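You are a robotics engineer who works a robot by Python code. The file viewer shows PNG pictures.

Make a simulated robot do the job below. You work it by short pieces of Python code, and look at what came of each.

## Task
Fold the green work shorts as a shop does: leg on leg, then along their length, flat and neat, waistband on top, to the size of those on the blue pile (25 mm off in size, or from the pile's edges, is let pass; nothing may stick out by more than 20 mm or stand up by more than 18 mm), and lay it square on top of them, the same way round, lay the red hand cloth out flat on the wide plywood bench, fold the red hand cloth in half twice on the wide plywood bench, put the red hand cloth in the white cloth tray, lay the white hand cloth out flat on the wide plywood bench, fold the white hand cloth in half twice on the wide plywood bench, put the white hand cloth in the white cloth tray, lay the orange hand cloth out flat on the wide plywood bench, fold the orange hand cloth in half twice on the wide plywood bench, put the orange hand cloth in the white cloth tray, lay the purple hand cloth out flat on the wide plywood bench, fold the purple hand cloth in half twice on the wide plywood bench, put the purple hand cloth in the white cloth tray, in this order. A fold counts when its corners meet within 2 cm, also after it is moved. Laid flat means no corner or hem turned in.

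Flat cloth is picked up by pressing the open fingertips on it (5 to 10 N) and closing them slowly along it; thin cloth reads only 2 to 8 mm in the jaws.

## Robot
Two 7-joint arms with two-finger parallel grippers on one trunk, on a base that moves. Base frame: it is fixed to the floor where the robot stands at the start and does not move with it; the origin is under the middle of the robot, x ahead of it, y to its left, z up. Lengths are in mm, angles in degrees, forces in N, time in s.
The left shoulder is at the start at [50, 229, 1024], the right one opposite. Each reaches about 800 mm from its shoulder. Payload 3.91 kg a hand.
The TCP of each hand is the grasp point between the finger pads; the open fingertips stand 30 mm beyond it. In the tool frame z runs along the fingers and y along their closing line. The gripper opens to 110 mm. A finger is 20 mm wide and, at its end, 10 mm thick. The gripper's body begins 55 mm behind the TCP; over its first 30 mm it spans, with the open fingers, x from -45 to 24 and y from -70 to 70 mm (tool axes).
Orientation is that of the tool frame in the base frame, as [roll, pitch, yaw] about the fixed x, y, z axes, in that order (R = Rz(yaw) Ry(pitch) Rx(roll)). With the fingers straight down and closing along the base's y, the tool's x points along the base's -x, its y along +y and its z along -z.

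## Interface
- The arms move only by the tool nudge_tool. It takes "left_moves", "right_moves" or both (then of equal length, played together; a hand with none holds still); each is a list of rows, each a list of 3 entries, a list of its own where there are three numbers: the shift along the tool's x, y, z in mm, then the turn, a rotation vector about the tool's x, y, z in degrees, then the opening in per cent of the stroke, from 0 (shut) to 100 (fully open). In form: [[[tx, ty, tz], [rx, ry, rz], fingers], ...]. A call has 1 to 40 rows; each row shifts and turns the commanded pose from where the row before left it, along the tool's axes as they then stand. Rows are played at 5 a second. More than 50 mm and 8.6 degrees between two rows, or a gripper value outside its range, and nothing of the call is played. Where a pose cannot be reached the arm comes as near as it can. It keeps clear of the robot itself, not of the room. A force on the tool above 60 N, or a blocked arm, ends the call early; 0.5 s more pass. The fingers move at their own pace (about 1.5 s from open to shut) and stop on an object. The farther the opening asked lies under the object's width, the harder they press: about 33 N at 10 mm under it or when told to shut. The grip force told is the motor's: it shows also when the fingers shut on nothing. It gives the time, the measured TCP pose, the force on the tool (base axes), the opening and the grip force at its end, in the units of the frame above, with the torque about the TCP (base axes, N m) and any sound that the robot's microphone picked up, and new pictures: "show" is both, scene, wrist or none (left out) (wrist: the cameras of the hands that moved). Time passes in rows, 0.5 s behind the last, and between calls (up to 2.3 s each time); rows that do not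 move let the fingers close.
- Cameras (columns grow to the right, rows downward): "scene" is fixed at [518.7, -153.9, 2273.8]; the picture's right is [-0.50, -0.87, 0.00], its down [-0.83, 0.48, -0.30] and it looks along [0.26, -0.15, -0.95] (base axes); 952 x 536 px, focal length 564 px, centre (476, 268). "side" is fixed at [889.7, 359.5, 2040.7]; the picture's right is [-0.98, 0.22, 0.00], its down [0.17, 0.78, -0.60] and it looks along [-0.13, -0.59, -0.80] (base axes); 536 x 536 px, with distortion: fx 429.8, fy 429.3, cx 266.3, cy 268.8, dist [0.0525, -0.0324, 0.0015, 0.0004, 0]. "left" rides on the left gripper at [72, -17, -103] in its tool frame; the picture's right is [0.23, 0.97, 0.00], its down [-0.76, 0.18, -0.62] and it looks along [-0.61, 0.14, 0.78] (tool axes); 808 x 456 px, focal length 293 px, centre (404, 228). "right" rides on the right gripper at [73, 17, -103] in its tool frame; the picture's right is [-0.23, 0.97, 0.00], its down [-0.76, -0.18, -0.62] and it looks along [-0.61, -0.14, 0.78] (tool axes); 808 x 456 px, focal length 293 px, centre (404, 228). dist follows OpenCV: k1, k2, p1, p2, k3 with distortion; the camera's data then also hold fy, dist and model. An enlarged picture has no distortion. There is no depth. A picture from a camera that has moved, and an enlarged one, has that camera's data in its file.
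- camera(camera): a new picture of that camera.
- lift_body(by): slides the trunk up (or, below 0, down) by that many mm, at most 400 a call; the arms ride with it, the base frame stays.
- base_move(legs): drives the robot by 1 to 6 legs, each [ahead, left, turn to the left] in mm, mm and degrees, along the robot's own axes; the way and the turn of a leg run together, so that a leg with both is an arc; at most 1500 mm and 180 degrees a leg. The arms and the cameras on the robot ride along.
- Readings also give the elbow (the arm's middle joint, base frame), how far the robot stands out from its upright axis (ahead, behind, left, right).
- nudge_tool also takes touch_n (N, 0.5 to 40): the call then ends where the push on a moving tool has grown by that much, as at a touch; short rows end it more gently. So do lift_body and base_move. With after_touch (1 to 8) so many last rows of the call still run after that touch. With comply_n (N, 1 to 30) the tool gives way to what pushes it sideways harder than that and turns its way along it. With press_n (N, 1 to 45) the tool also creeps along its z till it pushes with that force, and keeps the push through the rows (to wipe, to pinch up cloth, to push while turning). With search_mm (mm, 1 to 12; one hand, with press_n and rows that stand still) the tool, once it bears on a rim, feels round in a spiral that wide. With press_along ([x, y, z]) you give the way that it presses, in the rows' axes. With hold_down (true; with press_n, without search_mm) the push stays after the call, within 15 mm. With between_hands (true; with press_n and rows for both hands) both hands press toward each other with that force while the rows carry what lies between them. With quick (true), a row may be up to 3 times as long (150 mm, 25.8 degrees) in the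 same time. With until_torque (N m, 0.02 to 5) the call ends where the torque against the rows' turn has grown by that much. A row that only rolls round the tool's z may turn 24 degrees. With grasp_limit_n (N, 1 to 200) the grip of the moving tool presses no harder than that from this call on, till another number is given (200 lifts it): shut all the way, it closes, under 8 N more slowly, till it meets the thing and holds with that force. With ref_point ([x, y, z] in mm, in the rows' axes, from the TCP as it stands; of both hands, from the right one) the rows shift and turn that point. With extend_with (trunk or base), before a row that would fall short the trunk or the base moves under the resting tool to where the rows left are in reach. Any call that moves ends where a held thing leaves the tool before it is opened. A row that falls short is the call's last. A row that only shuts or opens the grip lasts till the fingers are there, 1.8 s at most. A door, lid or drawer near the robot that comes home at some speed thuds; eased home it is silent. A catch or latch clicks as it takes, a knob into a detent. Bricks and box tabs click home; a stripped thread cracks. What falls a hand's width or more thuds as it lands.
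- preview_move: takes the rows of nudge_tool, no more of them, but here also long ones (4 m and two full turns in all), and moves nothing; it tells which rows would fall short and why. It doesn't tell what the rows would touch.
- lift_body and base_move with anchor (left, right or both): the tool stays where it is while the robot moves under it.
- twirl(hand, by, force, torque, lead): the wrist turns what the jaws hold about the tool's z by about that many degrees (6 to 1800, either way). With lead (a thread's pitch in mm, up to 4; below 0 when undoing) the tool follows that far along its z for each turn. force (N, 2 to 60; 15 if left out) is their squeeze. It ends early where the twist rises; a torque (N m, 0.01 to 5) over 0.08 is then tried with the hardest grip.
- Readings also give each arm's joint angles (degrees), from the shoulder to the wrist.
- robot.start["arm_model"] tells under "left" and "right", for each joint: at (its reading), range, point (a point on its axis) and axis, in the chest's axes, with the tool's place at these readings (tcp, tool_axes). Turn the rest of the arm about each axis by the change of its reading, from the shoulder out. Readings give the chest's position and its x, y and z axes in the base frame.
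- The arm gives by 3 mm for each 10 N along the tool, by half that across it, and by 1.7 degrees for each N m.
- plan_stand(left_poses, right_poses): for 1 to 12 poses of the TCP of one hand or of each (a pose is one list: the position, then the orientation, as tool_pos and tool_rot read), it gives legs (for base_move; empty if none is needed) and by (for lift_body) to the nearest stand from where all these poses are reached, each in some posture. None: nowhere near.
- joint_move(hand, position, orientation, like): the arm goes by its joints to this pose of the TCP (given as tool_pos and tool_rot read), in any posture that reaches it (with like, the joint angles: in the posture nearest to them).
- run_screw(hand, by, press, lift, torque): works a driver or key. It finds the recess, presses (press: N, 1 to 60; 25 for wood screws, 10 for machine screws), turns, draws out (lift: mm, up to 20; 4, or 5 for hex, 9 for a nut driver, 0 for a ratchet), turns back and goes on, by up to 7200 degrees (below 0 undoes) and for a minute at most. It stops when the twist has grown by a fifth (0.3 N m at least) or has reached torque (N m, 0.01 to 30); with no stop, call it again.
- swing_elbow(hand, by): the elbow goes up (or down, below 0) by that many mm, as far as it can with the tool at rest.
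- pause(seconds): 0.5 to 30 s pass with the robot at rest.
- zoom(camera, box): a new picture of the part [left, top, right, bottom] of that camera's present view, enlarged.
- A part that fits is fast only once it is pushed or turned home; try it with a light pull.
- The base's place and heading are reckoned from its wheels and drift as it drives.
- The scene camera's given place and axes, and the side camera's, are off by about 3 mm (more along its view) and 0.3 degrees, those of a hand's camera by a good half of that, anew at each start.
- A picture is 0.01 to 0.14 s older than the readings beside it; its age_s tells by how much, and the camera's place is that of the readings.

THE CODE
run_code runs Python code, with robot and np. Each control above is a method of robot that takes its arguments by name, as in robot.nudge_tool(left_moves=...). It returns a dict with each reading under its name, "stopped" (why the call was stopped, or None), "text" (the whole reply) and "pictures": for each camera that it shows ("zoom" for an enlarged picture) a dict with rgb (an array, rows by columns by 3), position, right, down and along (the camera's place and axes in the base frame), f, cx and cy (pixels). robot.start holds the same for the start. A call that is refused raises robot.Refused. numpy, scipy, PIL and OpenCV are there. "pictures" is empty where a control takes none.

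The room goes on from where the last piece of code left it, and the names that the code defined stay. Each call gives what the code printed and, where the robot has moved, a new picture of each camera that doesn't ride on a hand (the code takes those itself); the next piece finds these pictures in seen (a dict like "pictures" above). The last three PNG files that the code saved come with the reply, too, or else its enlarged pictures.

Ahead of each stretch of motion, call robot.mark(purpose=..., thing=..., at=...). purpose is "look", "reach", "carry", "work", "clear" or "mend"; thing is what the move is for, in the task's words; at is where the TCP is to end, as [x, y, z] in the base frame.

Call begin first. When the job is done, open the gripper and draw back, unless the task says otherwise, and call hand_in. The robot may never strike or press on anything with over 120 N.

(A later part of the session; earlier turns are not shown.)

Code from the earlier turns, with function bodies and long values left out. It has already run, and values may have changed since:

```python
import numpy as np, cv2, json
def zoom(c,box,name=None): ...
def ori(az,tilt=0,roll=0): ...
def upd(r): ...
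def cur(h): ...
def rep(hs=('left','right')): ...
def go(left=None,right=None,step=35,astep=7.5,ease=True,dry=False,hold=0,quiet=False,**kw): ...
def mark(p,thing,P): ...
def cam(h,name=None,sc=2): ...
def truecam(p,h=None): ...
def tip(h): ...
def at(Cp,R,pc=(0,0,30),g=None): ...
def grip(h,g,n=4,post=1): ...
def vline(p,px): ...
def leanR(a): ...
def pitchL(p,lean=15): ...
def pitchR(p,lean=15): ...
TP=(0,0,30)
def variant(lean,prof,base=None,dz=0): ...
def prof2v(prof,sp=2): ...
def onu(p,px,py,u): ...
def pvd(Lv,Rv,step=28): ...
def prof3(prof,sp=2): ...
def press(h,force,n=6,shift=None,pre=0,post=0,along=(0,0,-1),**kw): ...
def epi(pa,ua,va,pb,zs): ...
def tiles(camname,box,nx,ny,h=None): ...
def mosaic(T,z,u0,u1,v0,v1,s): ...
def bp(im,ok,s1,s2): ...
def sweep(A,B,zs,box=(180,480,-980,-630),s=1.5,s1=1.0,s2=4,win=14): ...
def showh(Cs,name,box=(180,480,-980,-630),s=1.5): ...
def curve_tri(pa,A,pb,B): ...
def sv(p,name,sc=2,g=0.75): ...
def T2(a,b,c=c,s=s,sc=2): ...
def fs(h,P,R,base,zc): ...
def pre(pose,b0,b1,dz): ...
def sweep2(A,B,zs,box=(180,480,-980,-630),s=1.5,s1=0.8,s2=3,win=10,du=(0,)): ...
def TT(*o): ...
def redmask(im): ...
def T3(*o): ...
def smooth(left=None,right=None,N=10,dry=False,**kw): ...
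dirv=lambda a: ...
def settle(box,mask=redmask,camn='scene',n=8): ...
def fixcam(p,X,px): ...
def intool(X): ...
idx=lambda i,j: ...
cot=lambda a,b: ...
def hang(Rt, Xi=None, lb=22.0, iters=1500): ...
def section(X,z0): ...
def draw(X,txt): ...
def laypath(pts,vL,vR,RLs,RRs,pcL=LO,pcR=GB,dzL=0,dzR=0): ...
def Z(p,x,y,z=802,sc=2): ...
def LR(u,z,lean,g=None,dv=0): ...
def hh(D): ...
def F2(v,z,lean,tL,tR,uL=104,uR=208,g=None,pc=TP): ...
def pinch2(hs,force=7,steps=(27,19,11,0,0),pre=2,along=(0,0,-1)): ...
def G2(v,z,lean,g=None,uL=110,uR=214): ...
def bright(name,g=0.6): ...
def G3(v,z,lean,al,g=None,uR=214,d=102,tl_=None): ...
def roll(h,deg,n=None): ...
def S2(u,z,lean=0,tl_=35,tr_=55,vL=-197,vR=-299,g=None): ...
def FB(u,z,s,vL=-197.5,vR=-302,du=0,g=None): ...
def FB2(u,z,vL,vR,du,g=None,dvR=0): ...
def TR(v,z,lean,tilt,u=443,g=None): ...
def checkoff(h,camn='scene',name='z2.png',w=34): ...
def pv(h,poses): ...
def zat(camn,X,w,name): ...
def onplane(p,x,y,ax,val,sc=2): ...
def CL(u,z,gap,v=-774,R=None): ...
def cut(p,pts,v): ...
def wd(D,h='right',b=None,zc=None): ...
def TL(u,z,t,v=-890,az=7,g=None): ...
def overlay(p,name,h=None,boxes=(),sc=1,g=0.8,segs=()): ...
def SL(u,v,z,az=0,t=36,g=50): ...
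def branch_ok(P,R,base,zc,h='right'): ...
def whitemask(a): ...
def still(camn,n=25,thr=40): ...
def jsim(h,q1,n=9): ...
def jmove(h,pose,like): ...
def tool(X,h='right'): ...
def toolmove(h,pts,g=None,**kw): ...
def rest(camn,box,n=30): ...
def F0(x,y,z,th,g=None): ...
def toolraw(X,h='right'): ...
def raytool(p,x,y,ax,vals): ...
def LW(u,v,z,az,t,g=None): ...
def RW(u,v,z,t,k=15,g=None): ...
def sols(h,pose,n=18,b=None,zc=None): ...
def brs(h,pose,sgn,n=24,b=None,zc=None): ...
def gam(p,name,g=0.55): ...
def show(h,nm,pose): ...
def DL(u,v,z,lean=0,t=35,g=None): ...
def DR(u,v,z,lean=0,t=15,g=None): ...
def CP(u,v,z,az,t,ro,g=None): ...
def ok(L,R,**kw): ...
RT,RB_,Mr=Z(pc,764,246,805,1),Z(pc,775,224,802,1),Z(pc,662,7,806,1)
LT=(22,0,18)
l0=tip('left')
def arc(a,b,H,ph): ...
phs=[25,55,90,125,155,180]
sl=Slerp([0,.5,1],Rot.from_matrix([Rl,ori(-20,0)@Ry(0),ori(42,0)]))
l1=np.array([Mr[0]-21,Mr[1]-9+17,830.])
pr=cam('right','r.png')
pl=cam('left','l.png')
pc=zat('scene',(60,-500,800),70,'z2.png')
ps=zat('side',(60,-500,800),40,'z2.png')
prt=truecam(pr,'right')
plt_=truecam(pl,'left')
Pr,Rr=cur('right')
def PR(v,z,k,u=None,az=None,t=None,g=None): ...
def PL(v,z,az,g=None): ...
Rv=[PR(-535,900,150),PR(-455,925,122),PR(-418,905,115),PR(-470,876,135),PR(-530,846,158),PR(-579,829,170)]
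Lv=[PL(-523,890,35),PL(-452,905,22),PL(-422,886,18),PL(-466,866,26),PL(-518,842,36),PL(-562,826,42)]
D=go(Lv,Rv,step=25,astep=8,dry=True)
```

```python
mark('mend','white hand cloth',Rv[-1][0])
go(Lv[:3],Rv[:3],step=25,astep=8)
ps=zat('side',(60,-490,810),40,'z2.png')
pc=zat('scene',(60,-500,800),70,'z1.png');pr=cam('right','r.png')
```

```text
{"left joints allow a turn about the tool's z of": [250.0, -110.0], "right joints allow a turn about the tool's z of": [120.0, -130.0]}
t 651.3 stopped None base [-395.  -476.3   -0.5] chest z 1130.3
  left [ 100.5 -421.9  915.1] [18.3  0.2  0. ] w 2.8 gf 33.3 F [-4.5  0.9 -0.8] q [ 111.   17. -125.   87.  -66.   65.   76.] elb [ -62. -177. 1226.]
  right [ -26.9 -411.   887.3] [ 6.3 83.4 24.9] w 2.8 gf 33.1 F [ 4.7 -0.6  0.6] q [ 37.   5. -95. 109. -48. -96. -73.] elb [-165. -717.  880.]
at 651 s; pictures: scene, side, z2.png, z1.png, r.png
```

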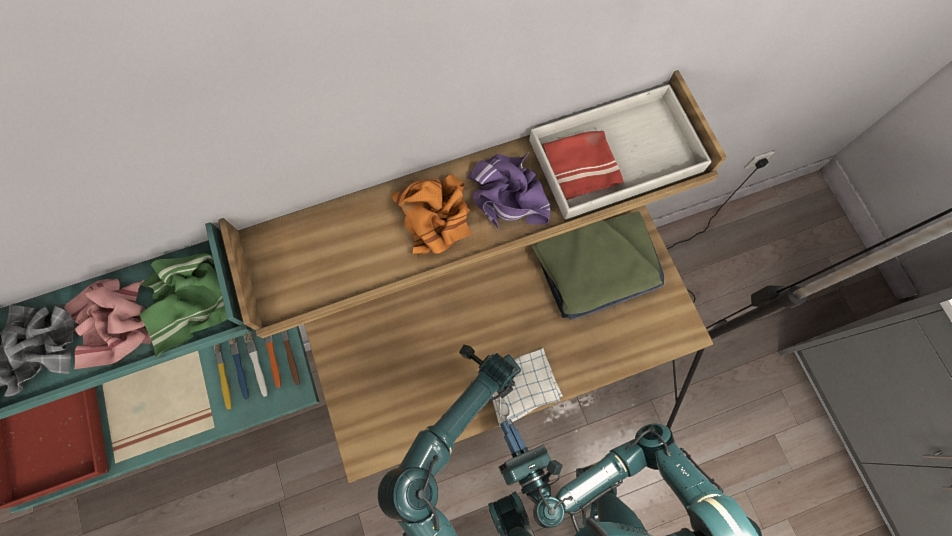

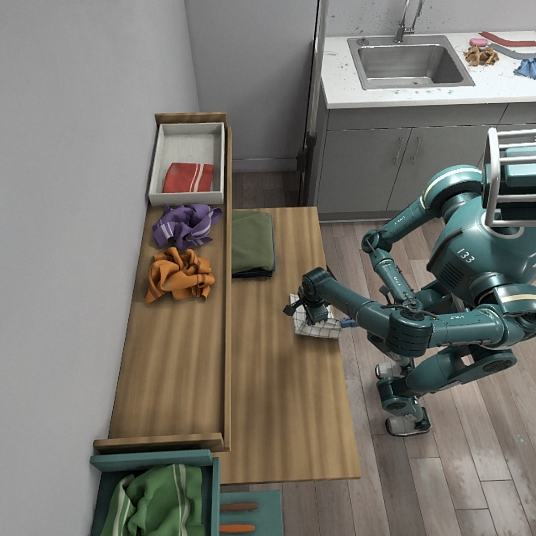

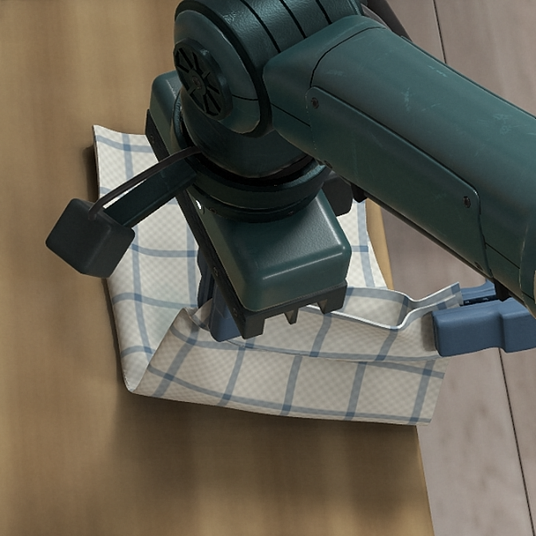

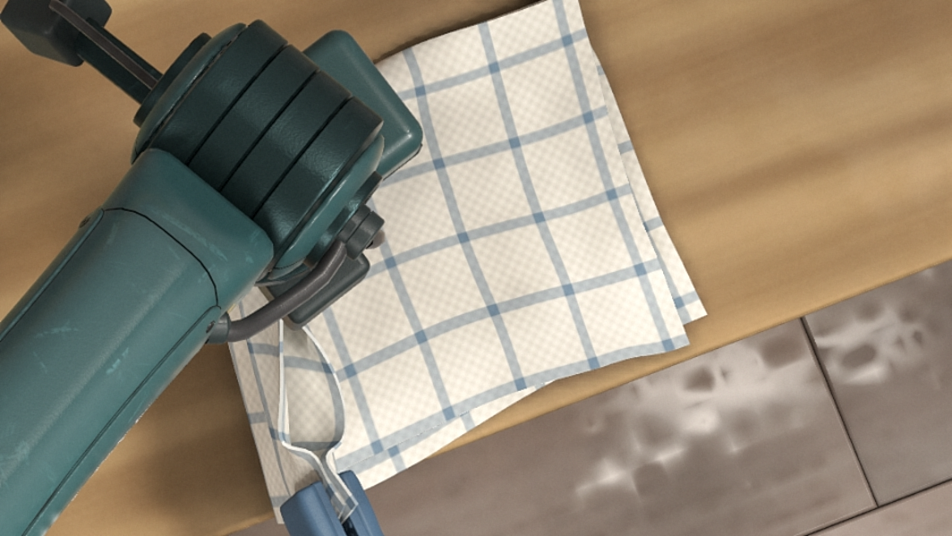

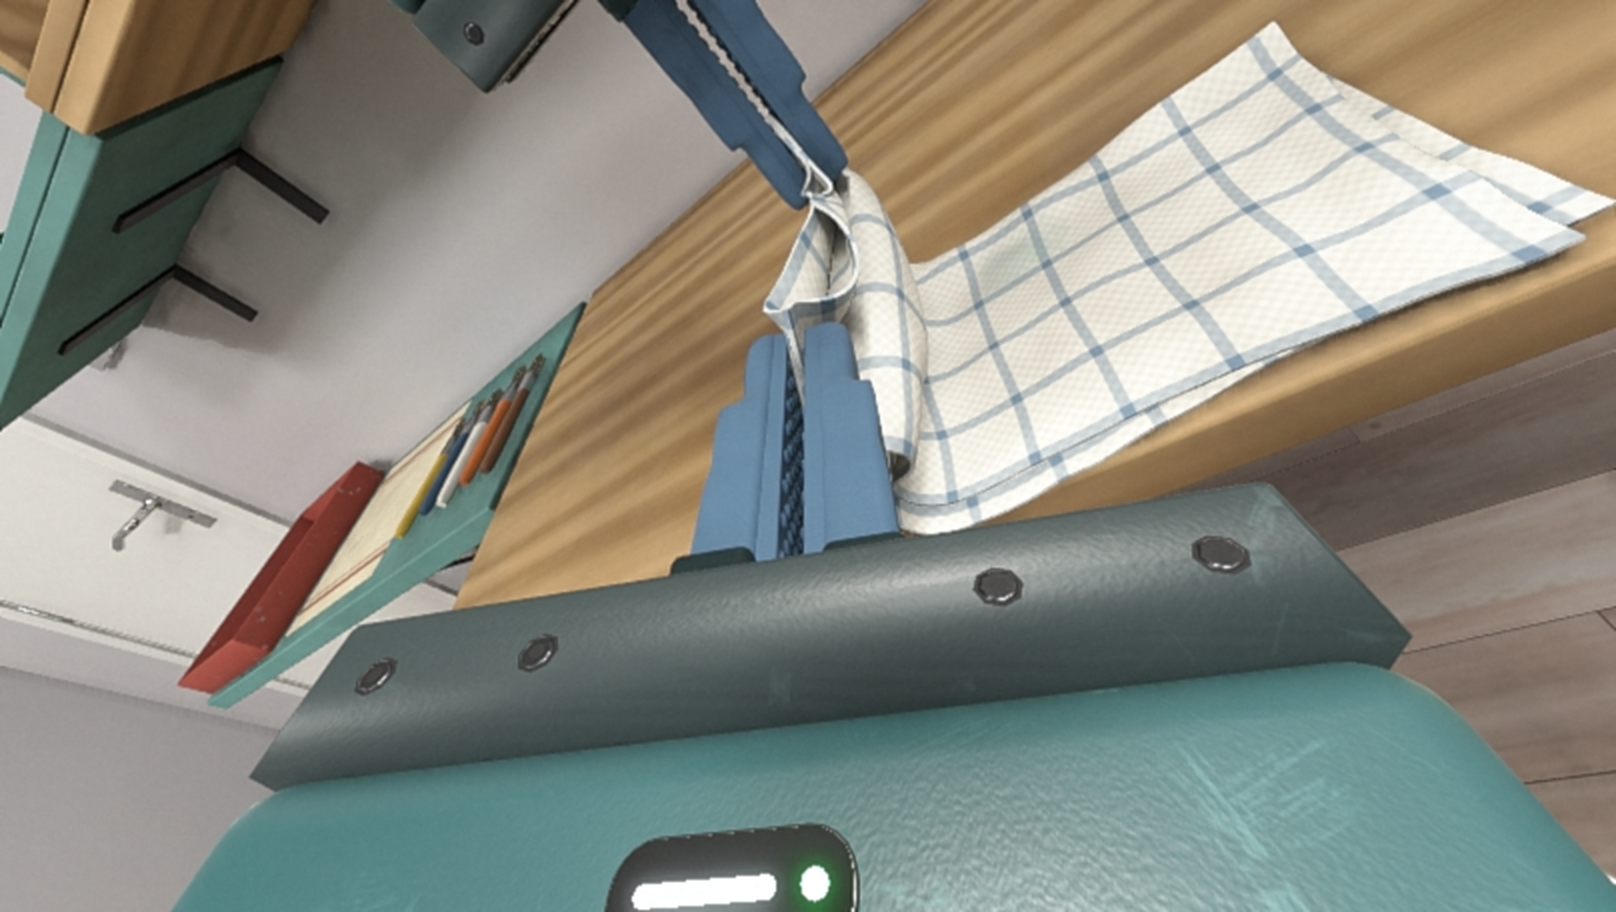

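```python
prt=truecam(pr,'right')
print('scene RT',Z(pc,688,344,805,1),'RB',Z(pc,707,314,802,1))
print('cam RT',Z(prt,1585,238,805),'RB',Z(prt,1616,203,802),'M',Z(prt,1274,22,808))
print(T3((prt,1585,238,2),(pc,688,344,1)),T3((prt,1274,22,2),(ps,94,125,1)))
print('fold',Z(ps,128,392,812,1),Z(ps,430,425,812,1))
Pr,Rr=cur('right');print(Pr+Rr@LT,tip('left'),tip('right'))
```

```text
scene RT [   6.5 -563.5  805. ] RB [  14.3 -574.9  802. ]
cam RT [   7.5 -562.1  805. ] RB [  15.8 -572.6  802. ] M [ 161.1 -572.4  808. ]
(array([   6.9, -562.7,  805.3]), [0.8, 0.8]) (array([ 140.7, -567.7,  820.9]), [3.5, 3.5])
fold [ 135.8 -423.3  812. ] [  -6.4 -398.8  812. ]
[  -5.8 -418.   905.1] [ 100.4 -422.   885.1] [   2.8 -407.7  883.8]
at 651 s; pictures: none, as the robot has not moved
```

```python
Rv=[PR(-465,868,138,u=2),PR(-520,840,160,u=9),PR(-573,827,170,u=13.5)]
Lv=[at((101,-462,856),ori(26,0)),at((110,-512,834),ori(36,0)),at((117,-560,824),ori(42,0))]
D=go(Lv,Rv,step=22,astep=8,dry=True);print([int(np.linalg.norm(a[0]+a[1]@TP-b[0]-b[1]@TP)) for a,b in zip(D['left'],D['right'])])
if ok(Lv,Rv,step=22,astep=8): go(Lv,Rv,step=22,astep=8)
ps=zat('side',(60,-500,810),40,'z2.png')
pc=zat('scene',(60,-500,800),70,'z1.png');pz=zoom('right',[360,90,480,270],'r.png')
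```

```text
rows 10 {'left': {('fing', 'bench'): (24, 9)}, 'right': {('fing', 'bench'): (10, 9)}}
every row is in reach
[97, 95, 93, 90, 90, 90, 91, 91, 91, 91]
rows 10 {'left': {('fing', 'bench'): (24, 9)}, 'right': {('fing', 'bench'): (10, 9)}}
every row is in reach
{"left joints allow a turn about the tool's z of": [270.0, -80.0], "right joints allow a turn about the tool's z of": [150.0, -200.0]}
t 654.3 stopped None base [-395.  -476.3   -0.5] chest z 1129.6
  left [ 117.8 -559.2  854.6] [41.5  0.3 -0. ] w 2.8 gf 33.0 F [-0.9  0.4 -0.4] q [  98.   -8. -124.   59.  -63.   65.  100.] elb [ -44. -313. 1163.]
  right [  -4.7 -549.8  825.1] [-2.2 80.1 80.1] w 2.8 gf 32.6 F [0.1 0.  0. ] q [ 23.  26. -83. 115. -54. -86. -12.] elb [-236. -830.  867.]
at 655 s; pictures: scene, side, z2.png, z1.png, r.png
```

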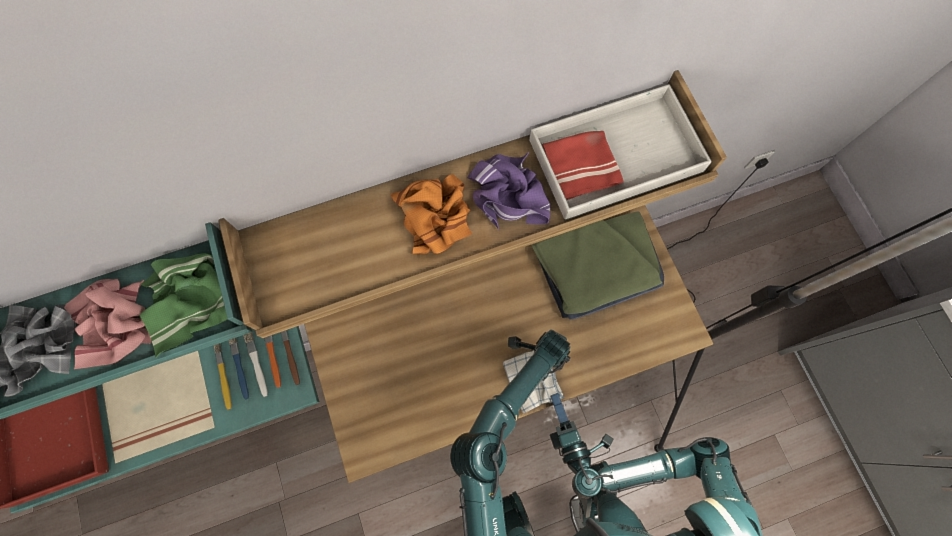

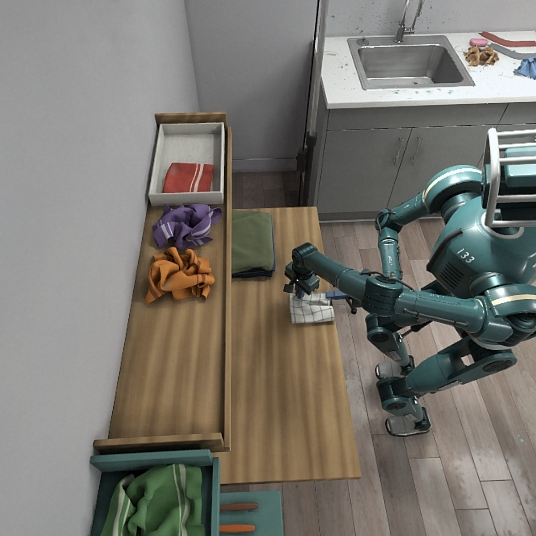

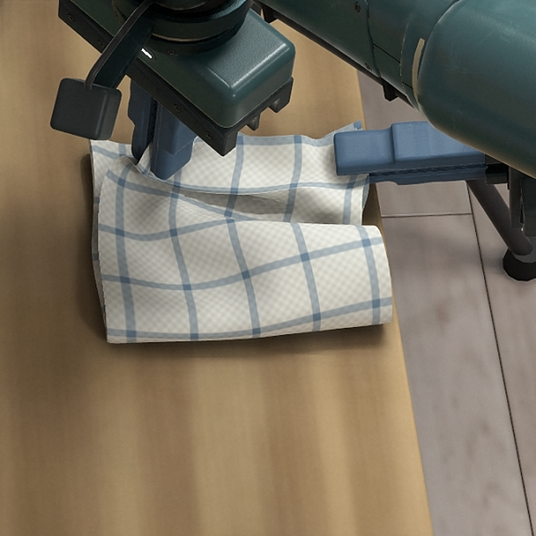

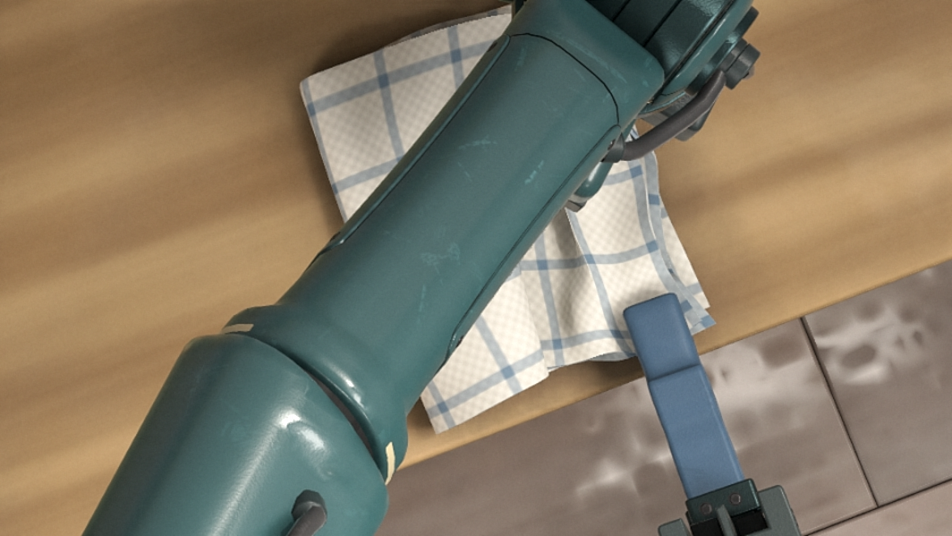

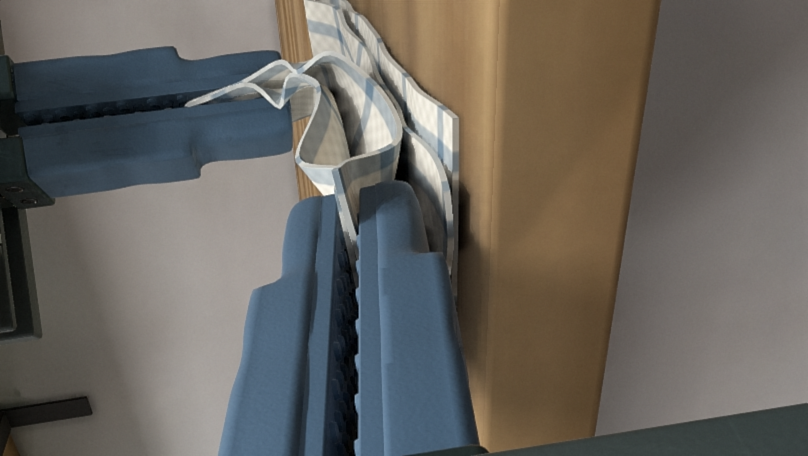

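```python
pl=cam('left','l.png')
ps=zat('side',(40,-505,815),24,'z2.png')
pc=zat('scene',(15,-510,815),32,'z1.png')
```

```text
at 655 s; pictures: l.png, z2.png, z1.png
```

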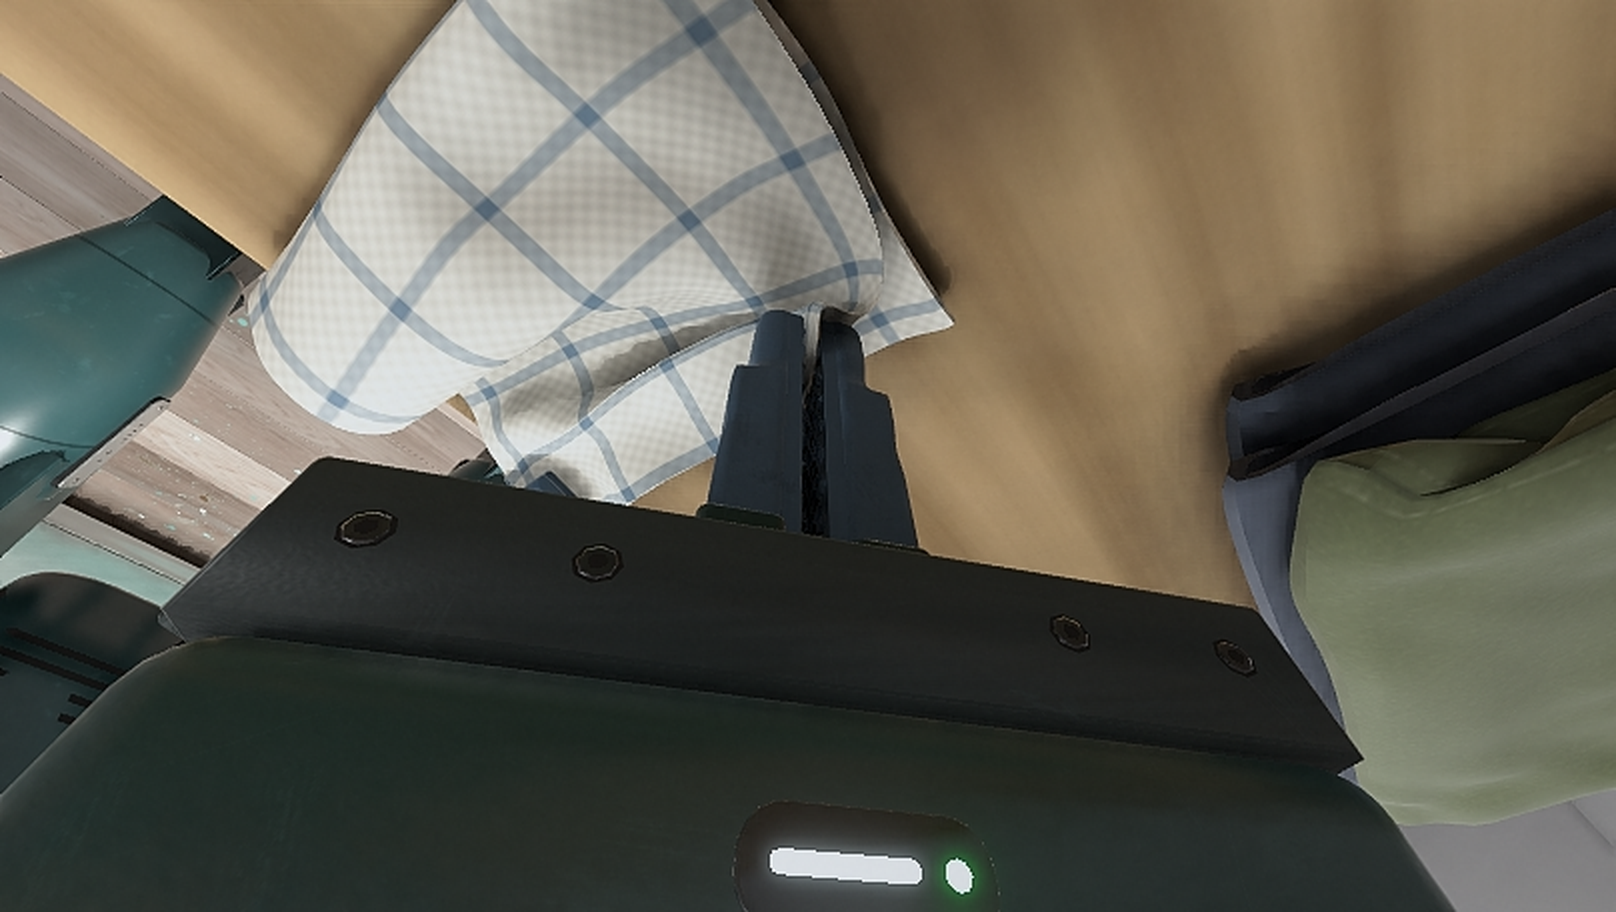

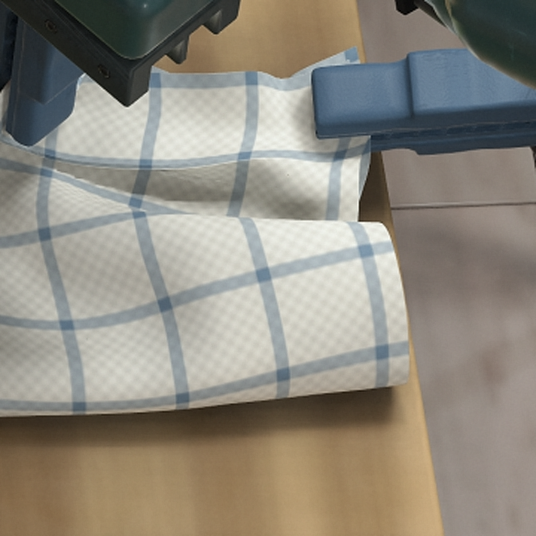

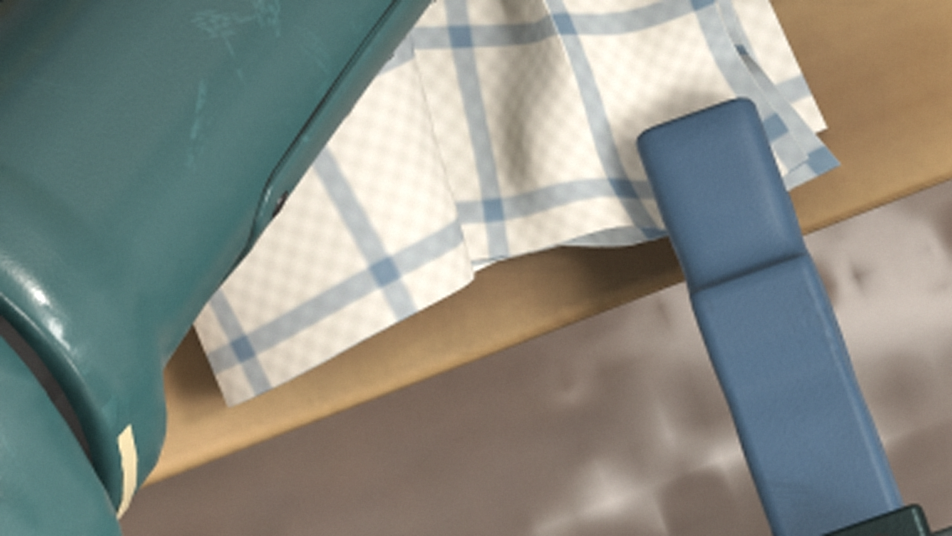

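```python
Lv=[at((119,-556,819),ori(42,0),TP,0),at((119,-556,822),ori(42,0),TP,15)]
Lv2=[at((116,-550,850),ori(42,0),TP,22),at((85,-470,880),ori(75,0),TP,70)]
Rv=[PR(-573,822,172,u=13.5)]*2
mark('clear','white hand cloth',Lv2[0][0])
if ok(Lv+Lv2,Rv+Rv,step=[5,2,16,30],astep=8):
    go(Lv,Rv,step=[5,2],quiet=True);go(Lv2,None,step=[16,30],astep=8);rep(['right'])
ps=zat('side',(60,-500,810),40,'z2.png')
pl=cam('left','l.png');pz=zoom('right',[360,90,480,270],'r.png')
```

```text
rows 11 {'left': {('fing', 'bench'): (19, 1)}, 'right': {('fing', 'bench'): (6, 10)}}
every row is in reach
{"left joints allow a turn about the tool's z of": [270.0, -80.0], "right joints allow a turn about the tool's z of": [150.0, -220.0]}
{"left joints allow a turn about the tool's z of": [310.0, -50.0]}
t 657.8 stopped None base [-395.  -476.3   -0.5] chest z 1128.8
  left [  84.1 -470.   909.9] [75.   0.4 -0. ] w 77.3 gf 0.1 F [ 0.1  0.8 -0.2] q [ 114.    8. -130.   86.  -58.   59.  136.] elb [ -60. -227. 1244.]
t 657.8 stopped None base [-395.  -476.3   -0.5] chest z 1128.8
  right [  -3.9 -550.7  822.2] [-2.6 80.  82. ] w 2.8 gf 32.8 F [-0.3  0.   1.2] q [ 23.  26. -82. 115. -54. -86. -10.] elb [-238. -830.  865.]
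at 658 s; pictures: scene, side, z2.png, l.png, r.png
```

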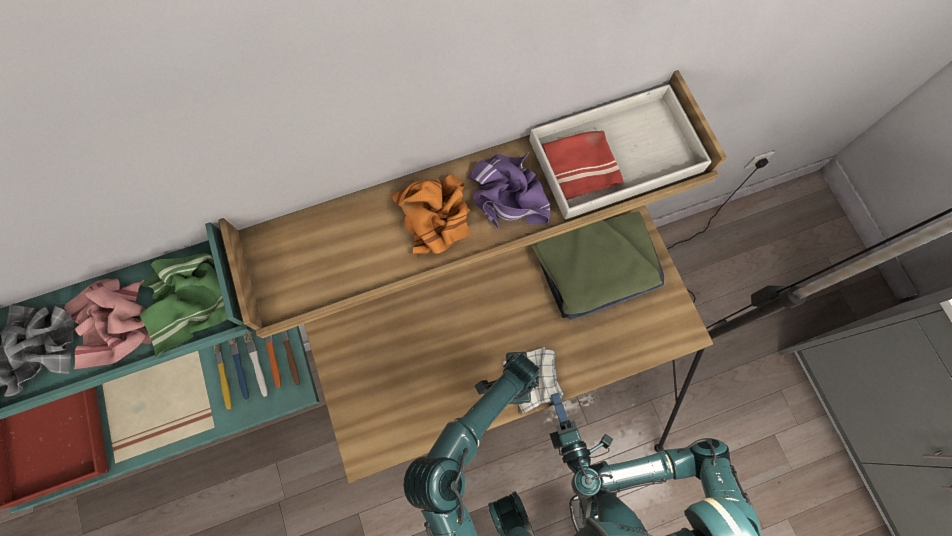

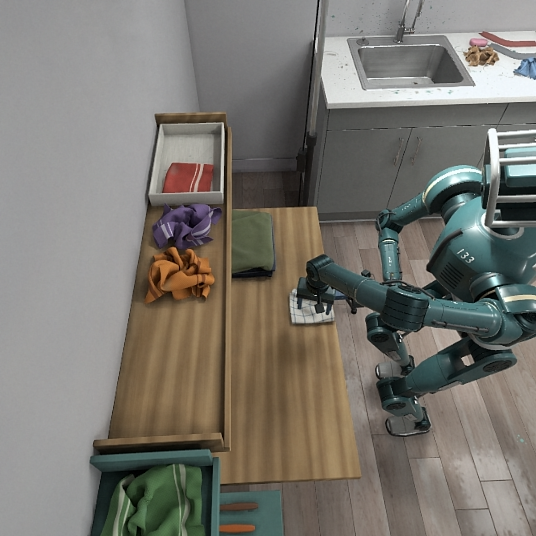

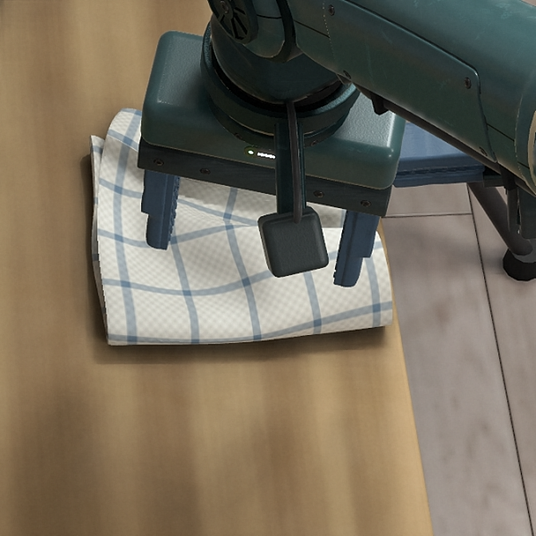

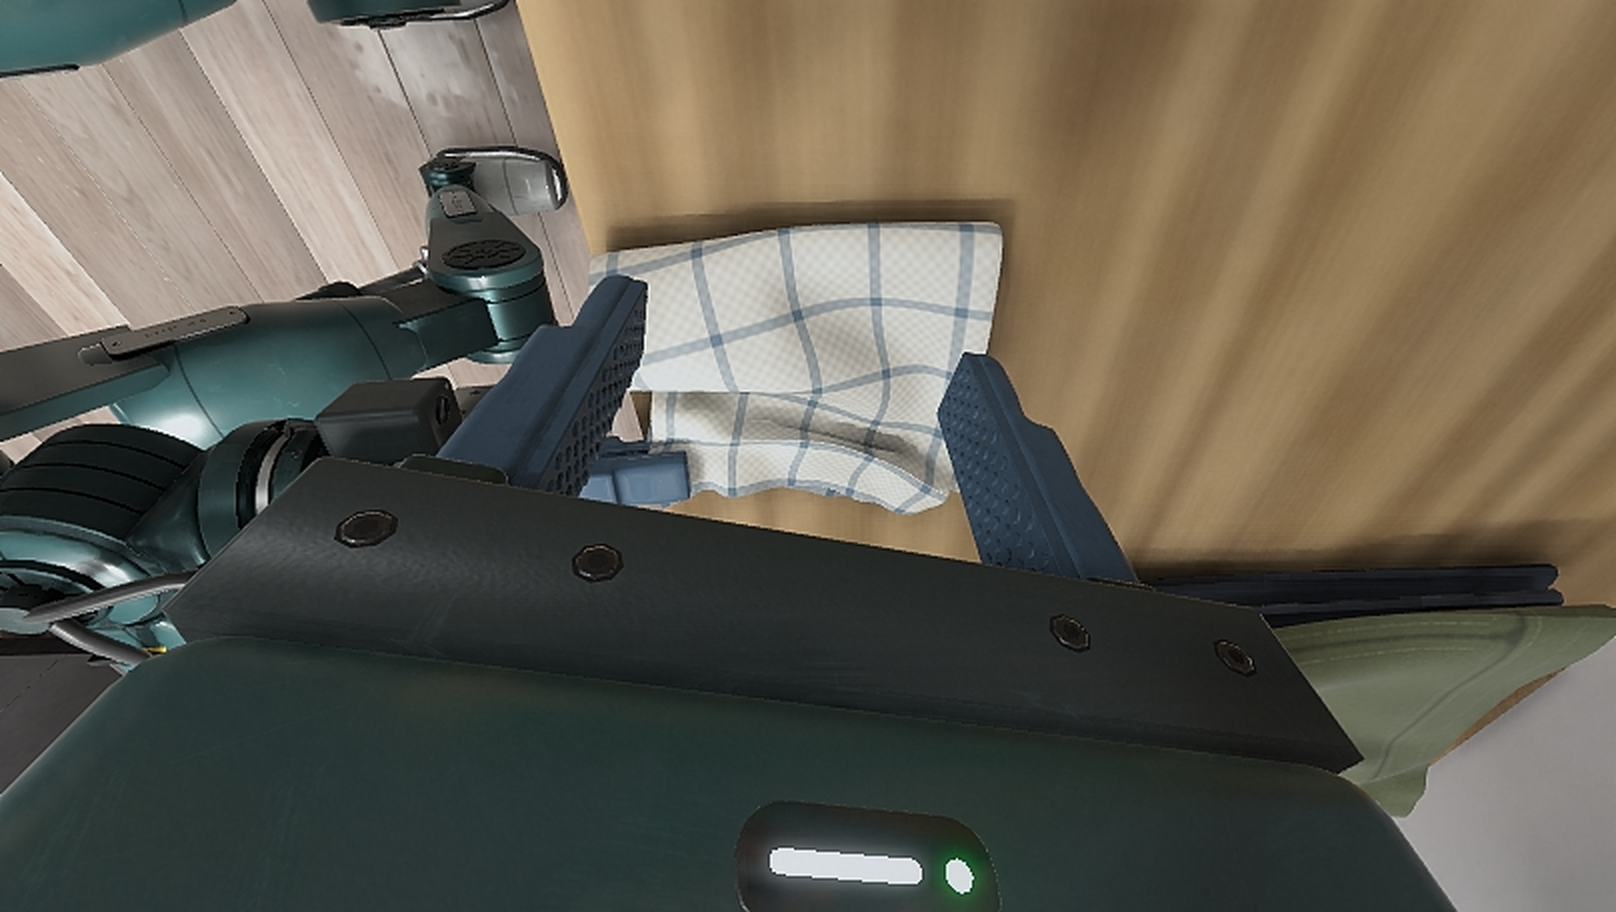

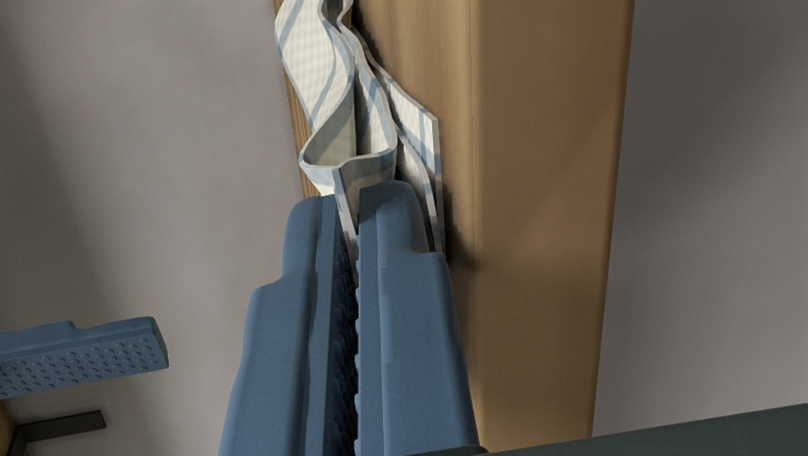

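```python
Lv=[at((83,-503,852),ori(88,0),TP,76),at((83,-492,830),ori(88,0),TP,76),at((83,-474,815),ori(88,0),TP,76)]
mark('work','white hand cloth',Lv[-1][0])
if ok(Lv,None,step=[20,10,8]): go(Lv,None,step=[20,10,8]);rep(['right'])
ps=zat('side',(60,-500,810),40,'z2.png')
pl=cam('left','l.png');pc=zat('scene',(70,-520,800),70,'z1.png')
```

```text
rows 10 {'left': {('fing', 'bench'): (15, 9)}}
every row is in reach
{"left joints allow a turn about the tool's z of": [320.0, -30.0]}
t 660.1 stopped None base [-395.  -476.3   -0.5] chest z 1128.8
  left [  83.8 -473.5  845.2] [88.   0.2  0. ] w 83.5 gf 0.1 F [-0.3  0.4 -0.3] q [ 109.    3. -136.   83.  -60.   52.  150.] elb [ -49. -249. 1214.]
t 660.1 stopped None base [-395.  -476.3   -0.5] chest z 1128.8
  right [  -3.9 -550.7  822.2] [-2.6 80.  82. ] w 2.8 gf 32.7 F [-0.2  0.2  1.3] q [ 23.  26. -82. 115. -54. -86. -10.] elb [-238. -830.  865.]
at 660 s; pictures: scene, side, z2.png, l.png, z1.png
```

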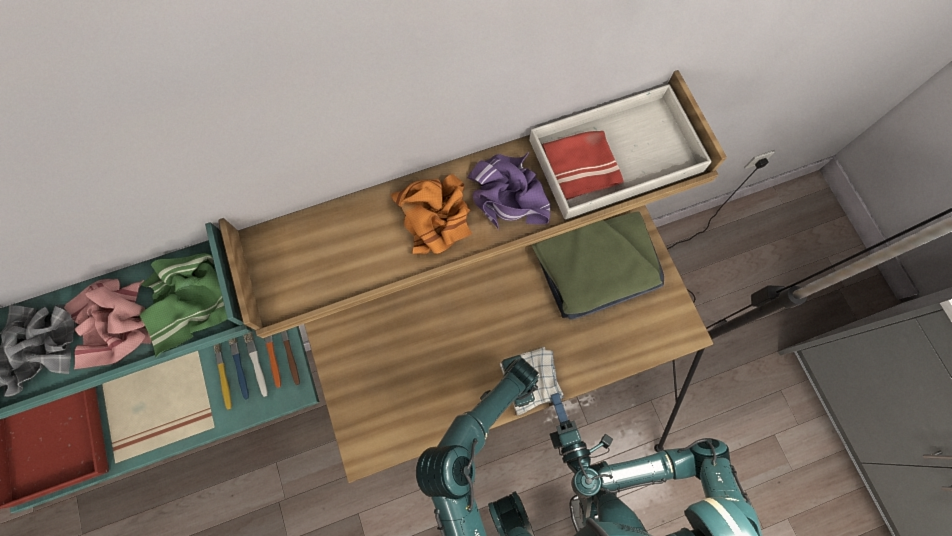

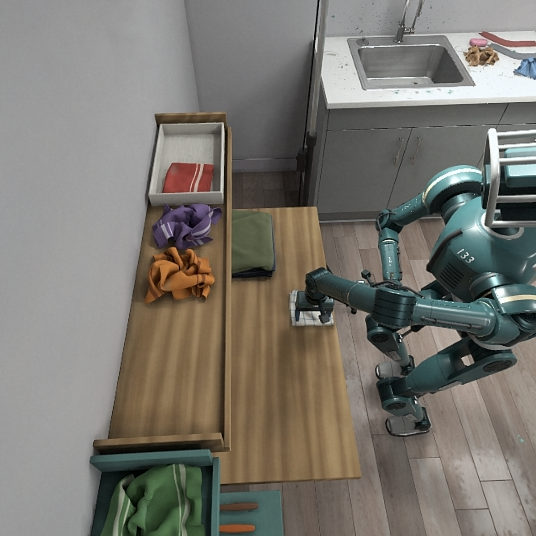

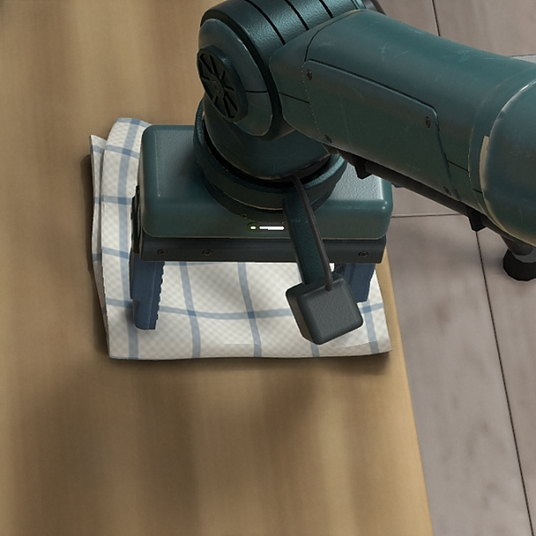

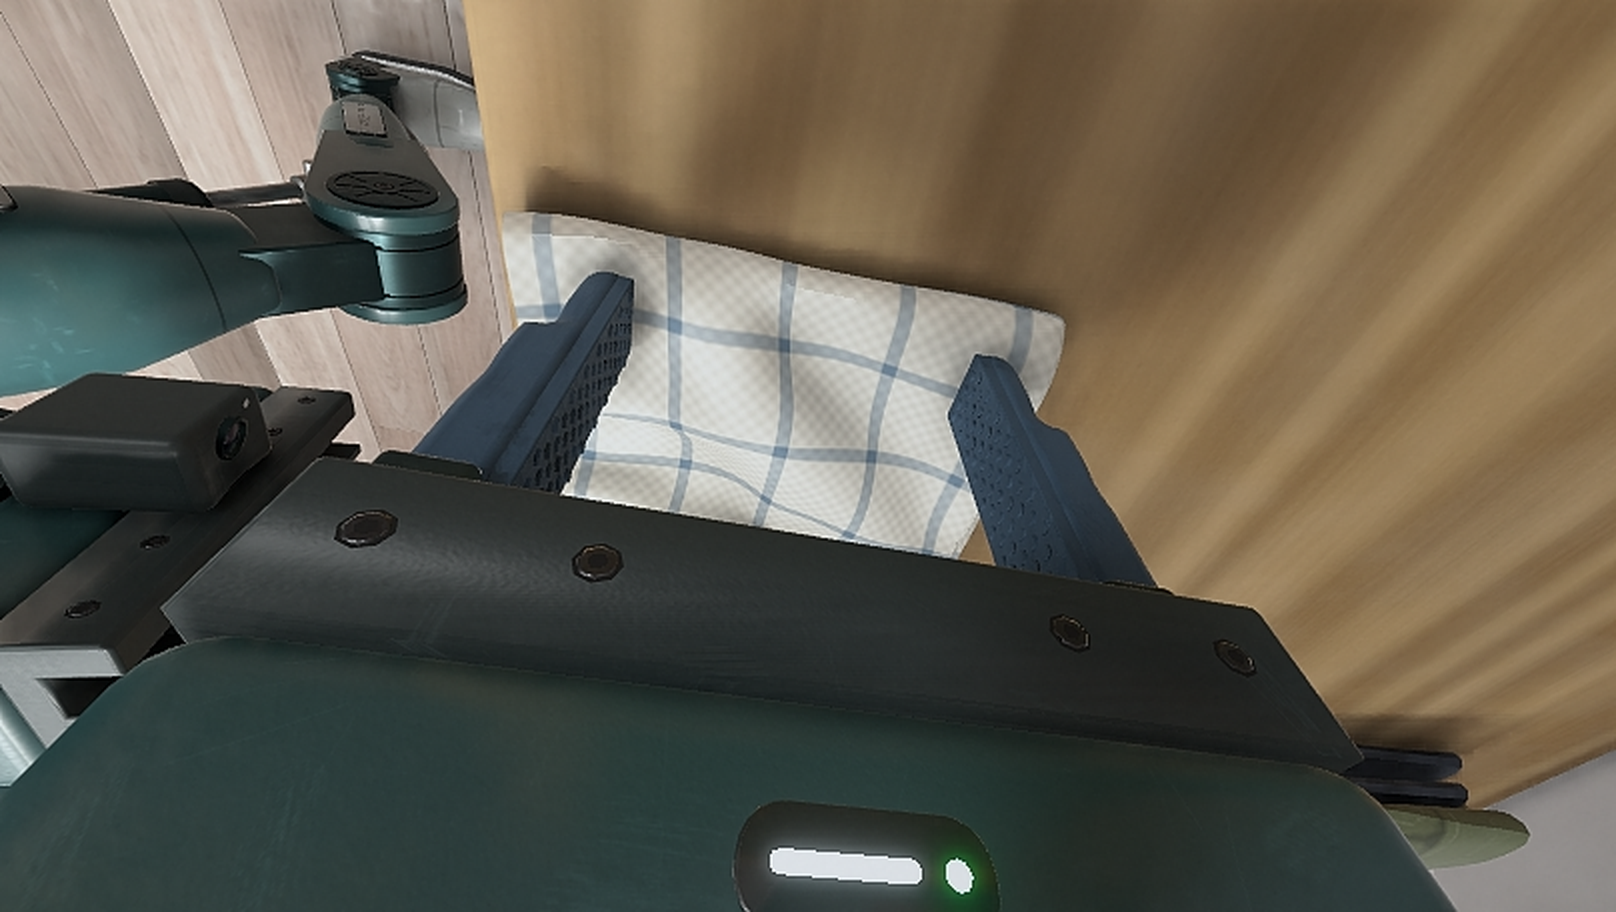

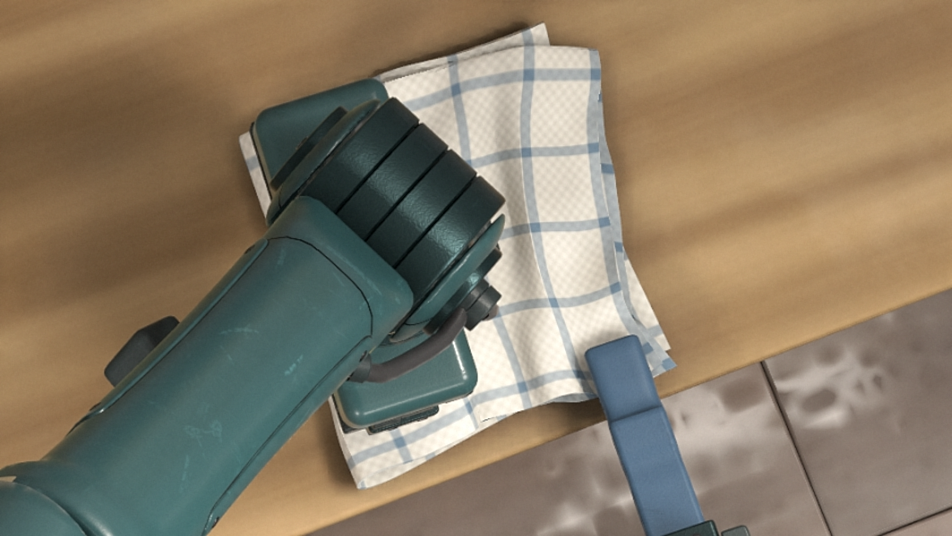

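```python
Lv=[at((85,-458,812),ori(88,0),TP,76)]
go(Lv,None,step=6);rep(['right'])
ps=zat('side',(60,-500,810),40,'z2.png')
pc=zat('scene',(70,-520,800),70,'z1.png');pr=cam('right','r.png')
```

```text
{"left joints allow a turn about the tool's z of": [320.0, -30.0]}
t 661.5 stopped None base [-395.  -476.3   -0.5] chest z 1129.2
  left [  85.  -458.2  842.2] [88.   0.2  0. ] w 83.5 gf 0.1 F [-0.4  0.4 -0.3] q [ 107.    7. -134.   85.  -64.   53.  150.] elb [ -47. -230. 1207.]
t 661.5 stopped None base [-395.  -476.3   -0.5] chest z 1129.2
  right [  -3.8 -550.7  822.2] [-2.6 80.  82. ] w 2.8 gf 32.9 F [-0.2 -0.3  1.3] q [ 23.  26. -82. 115. -54. -86. -10.] elb [-238. -829.  865.]
at 662 s; pictures: scene, side, z2.png, z1.png, r.png
```

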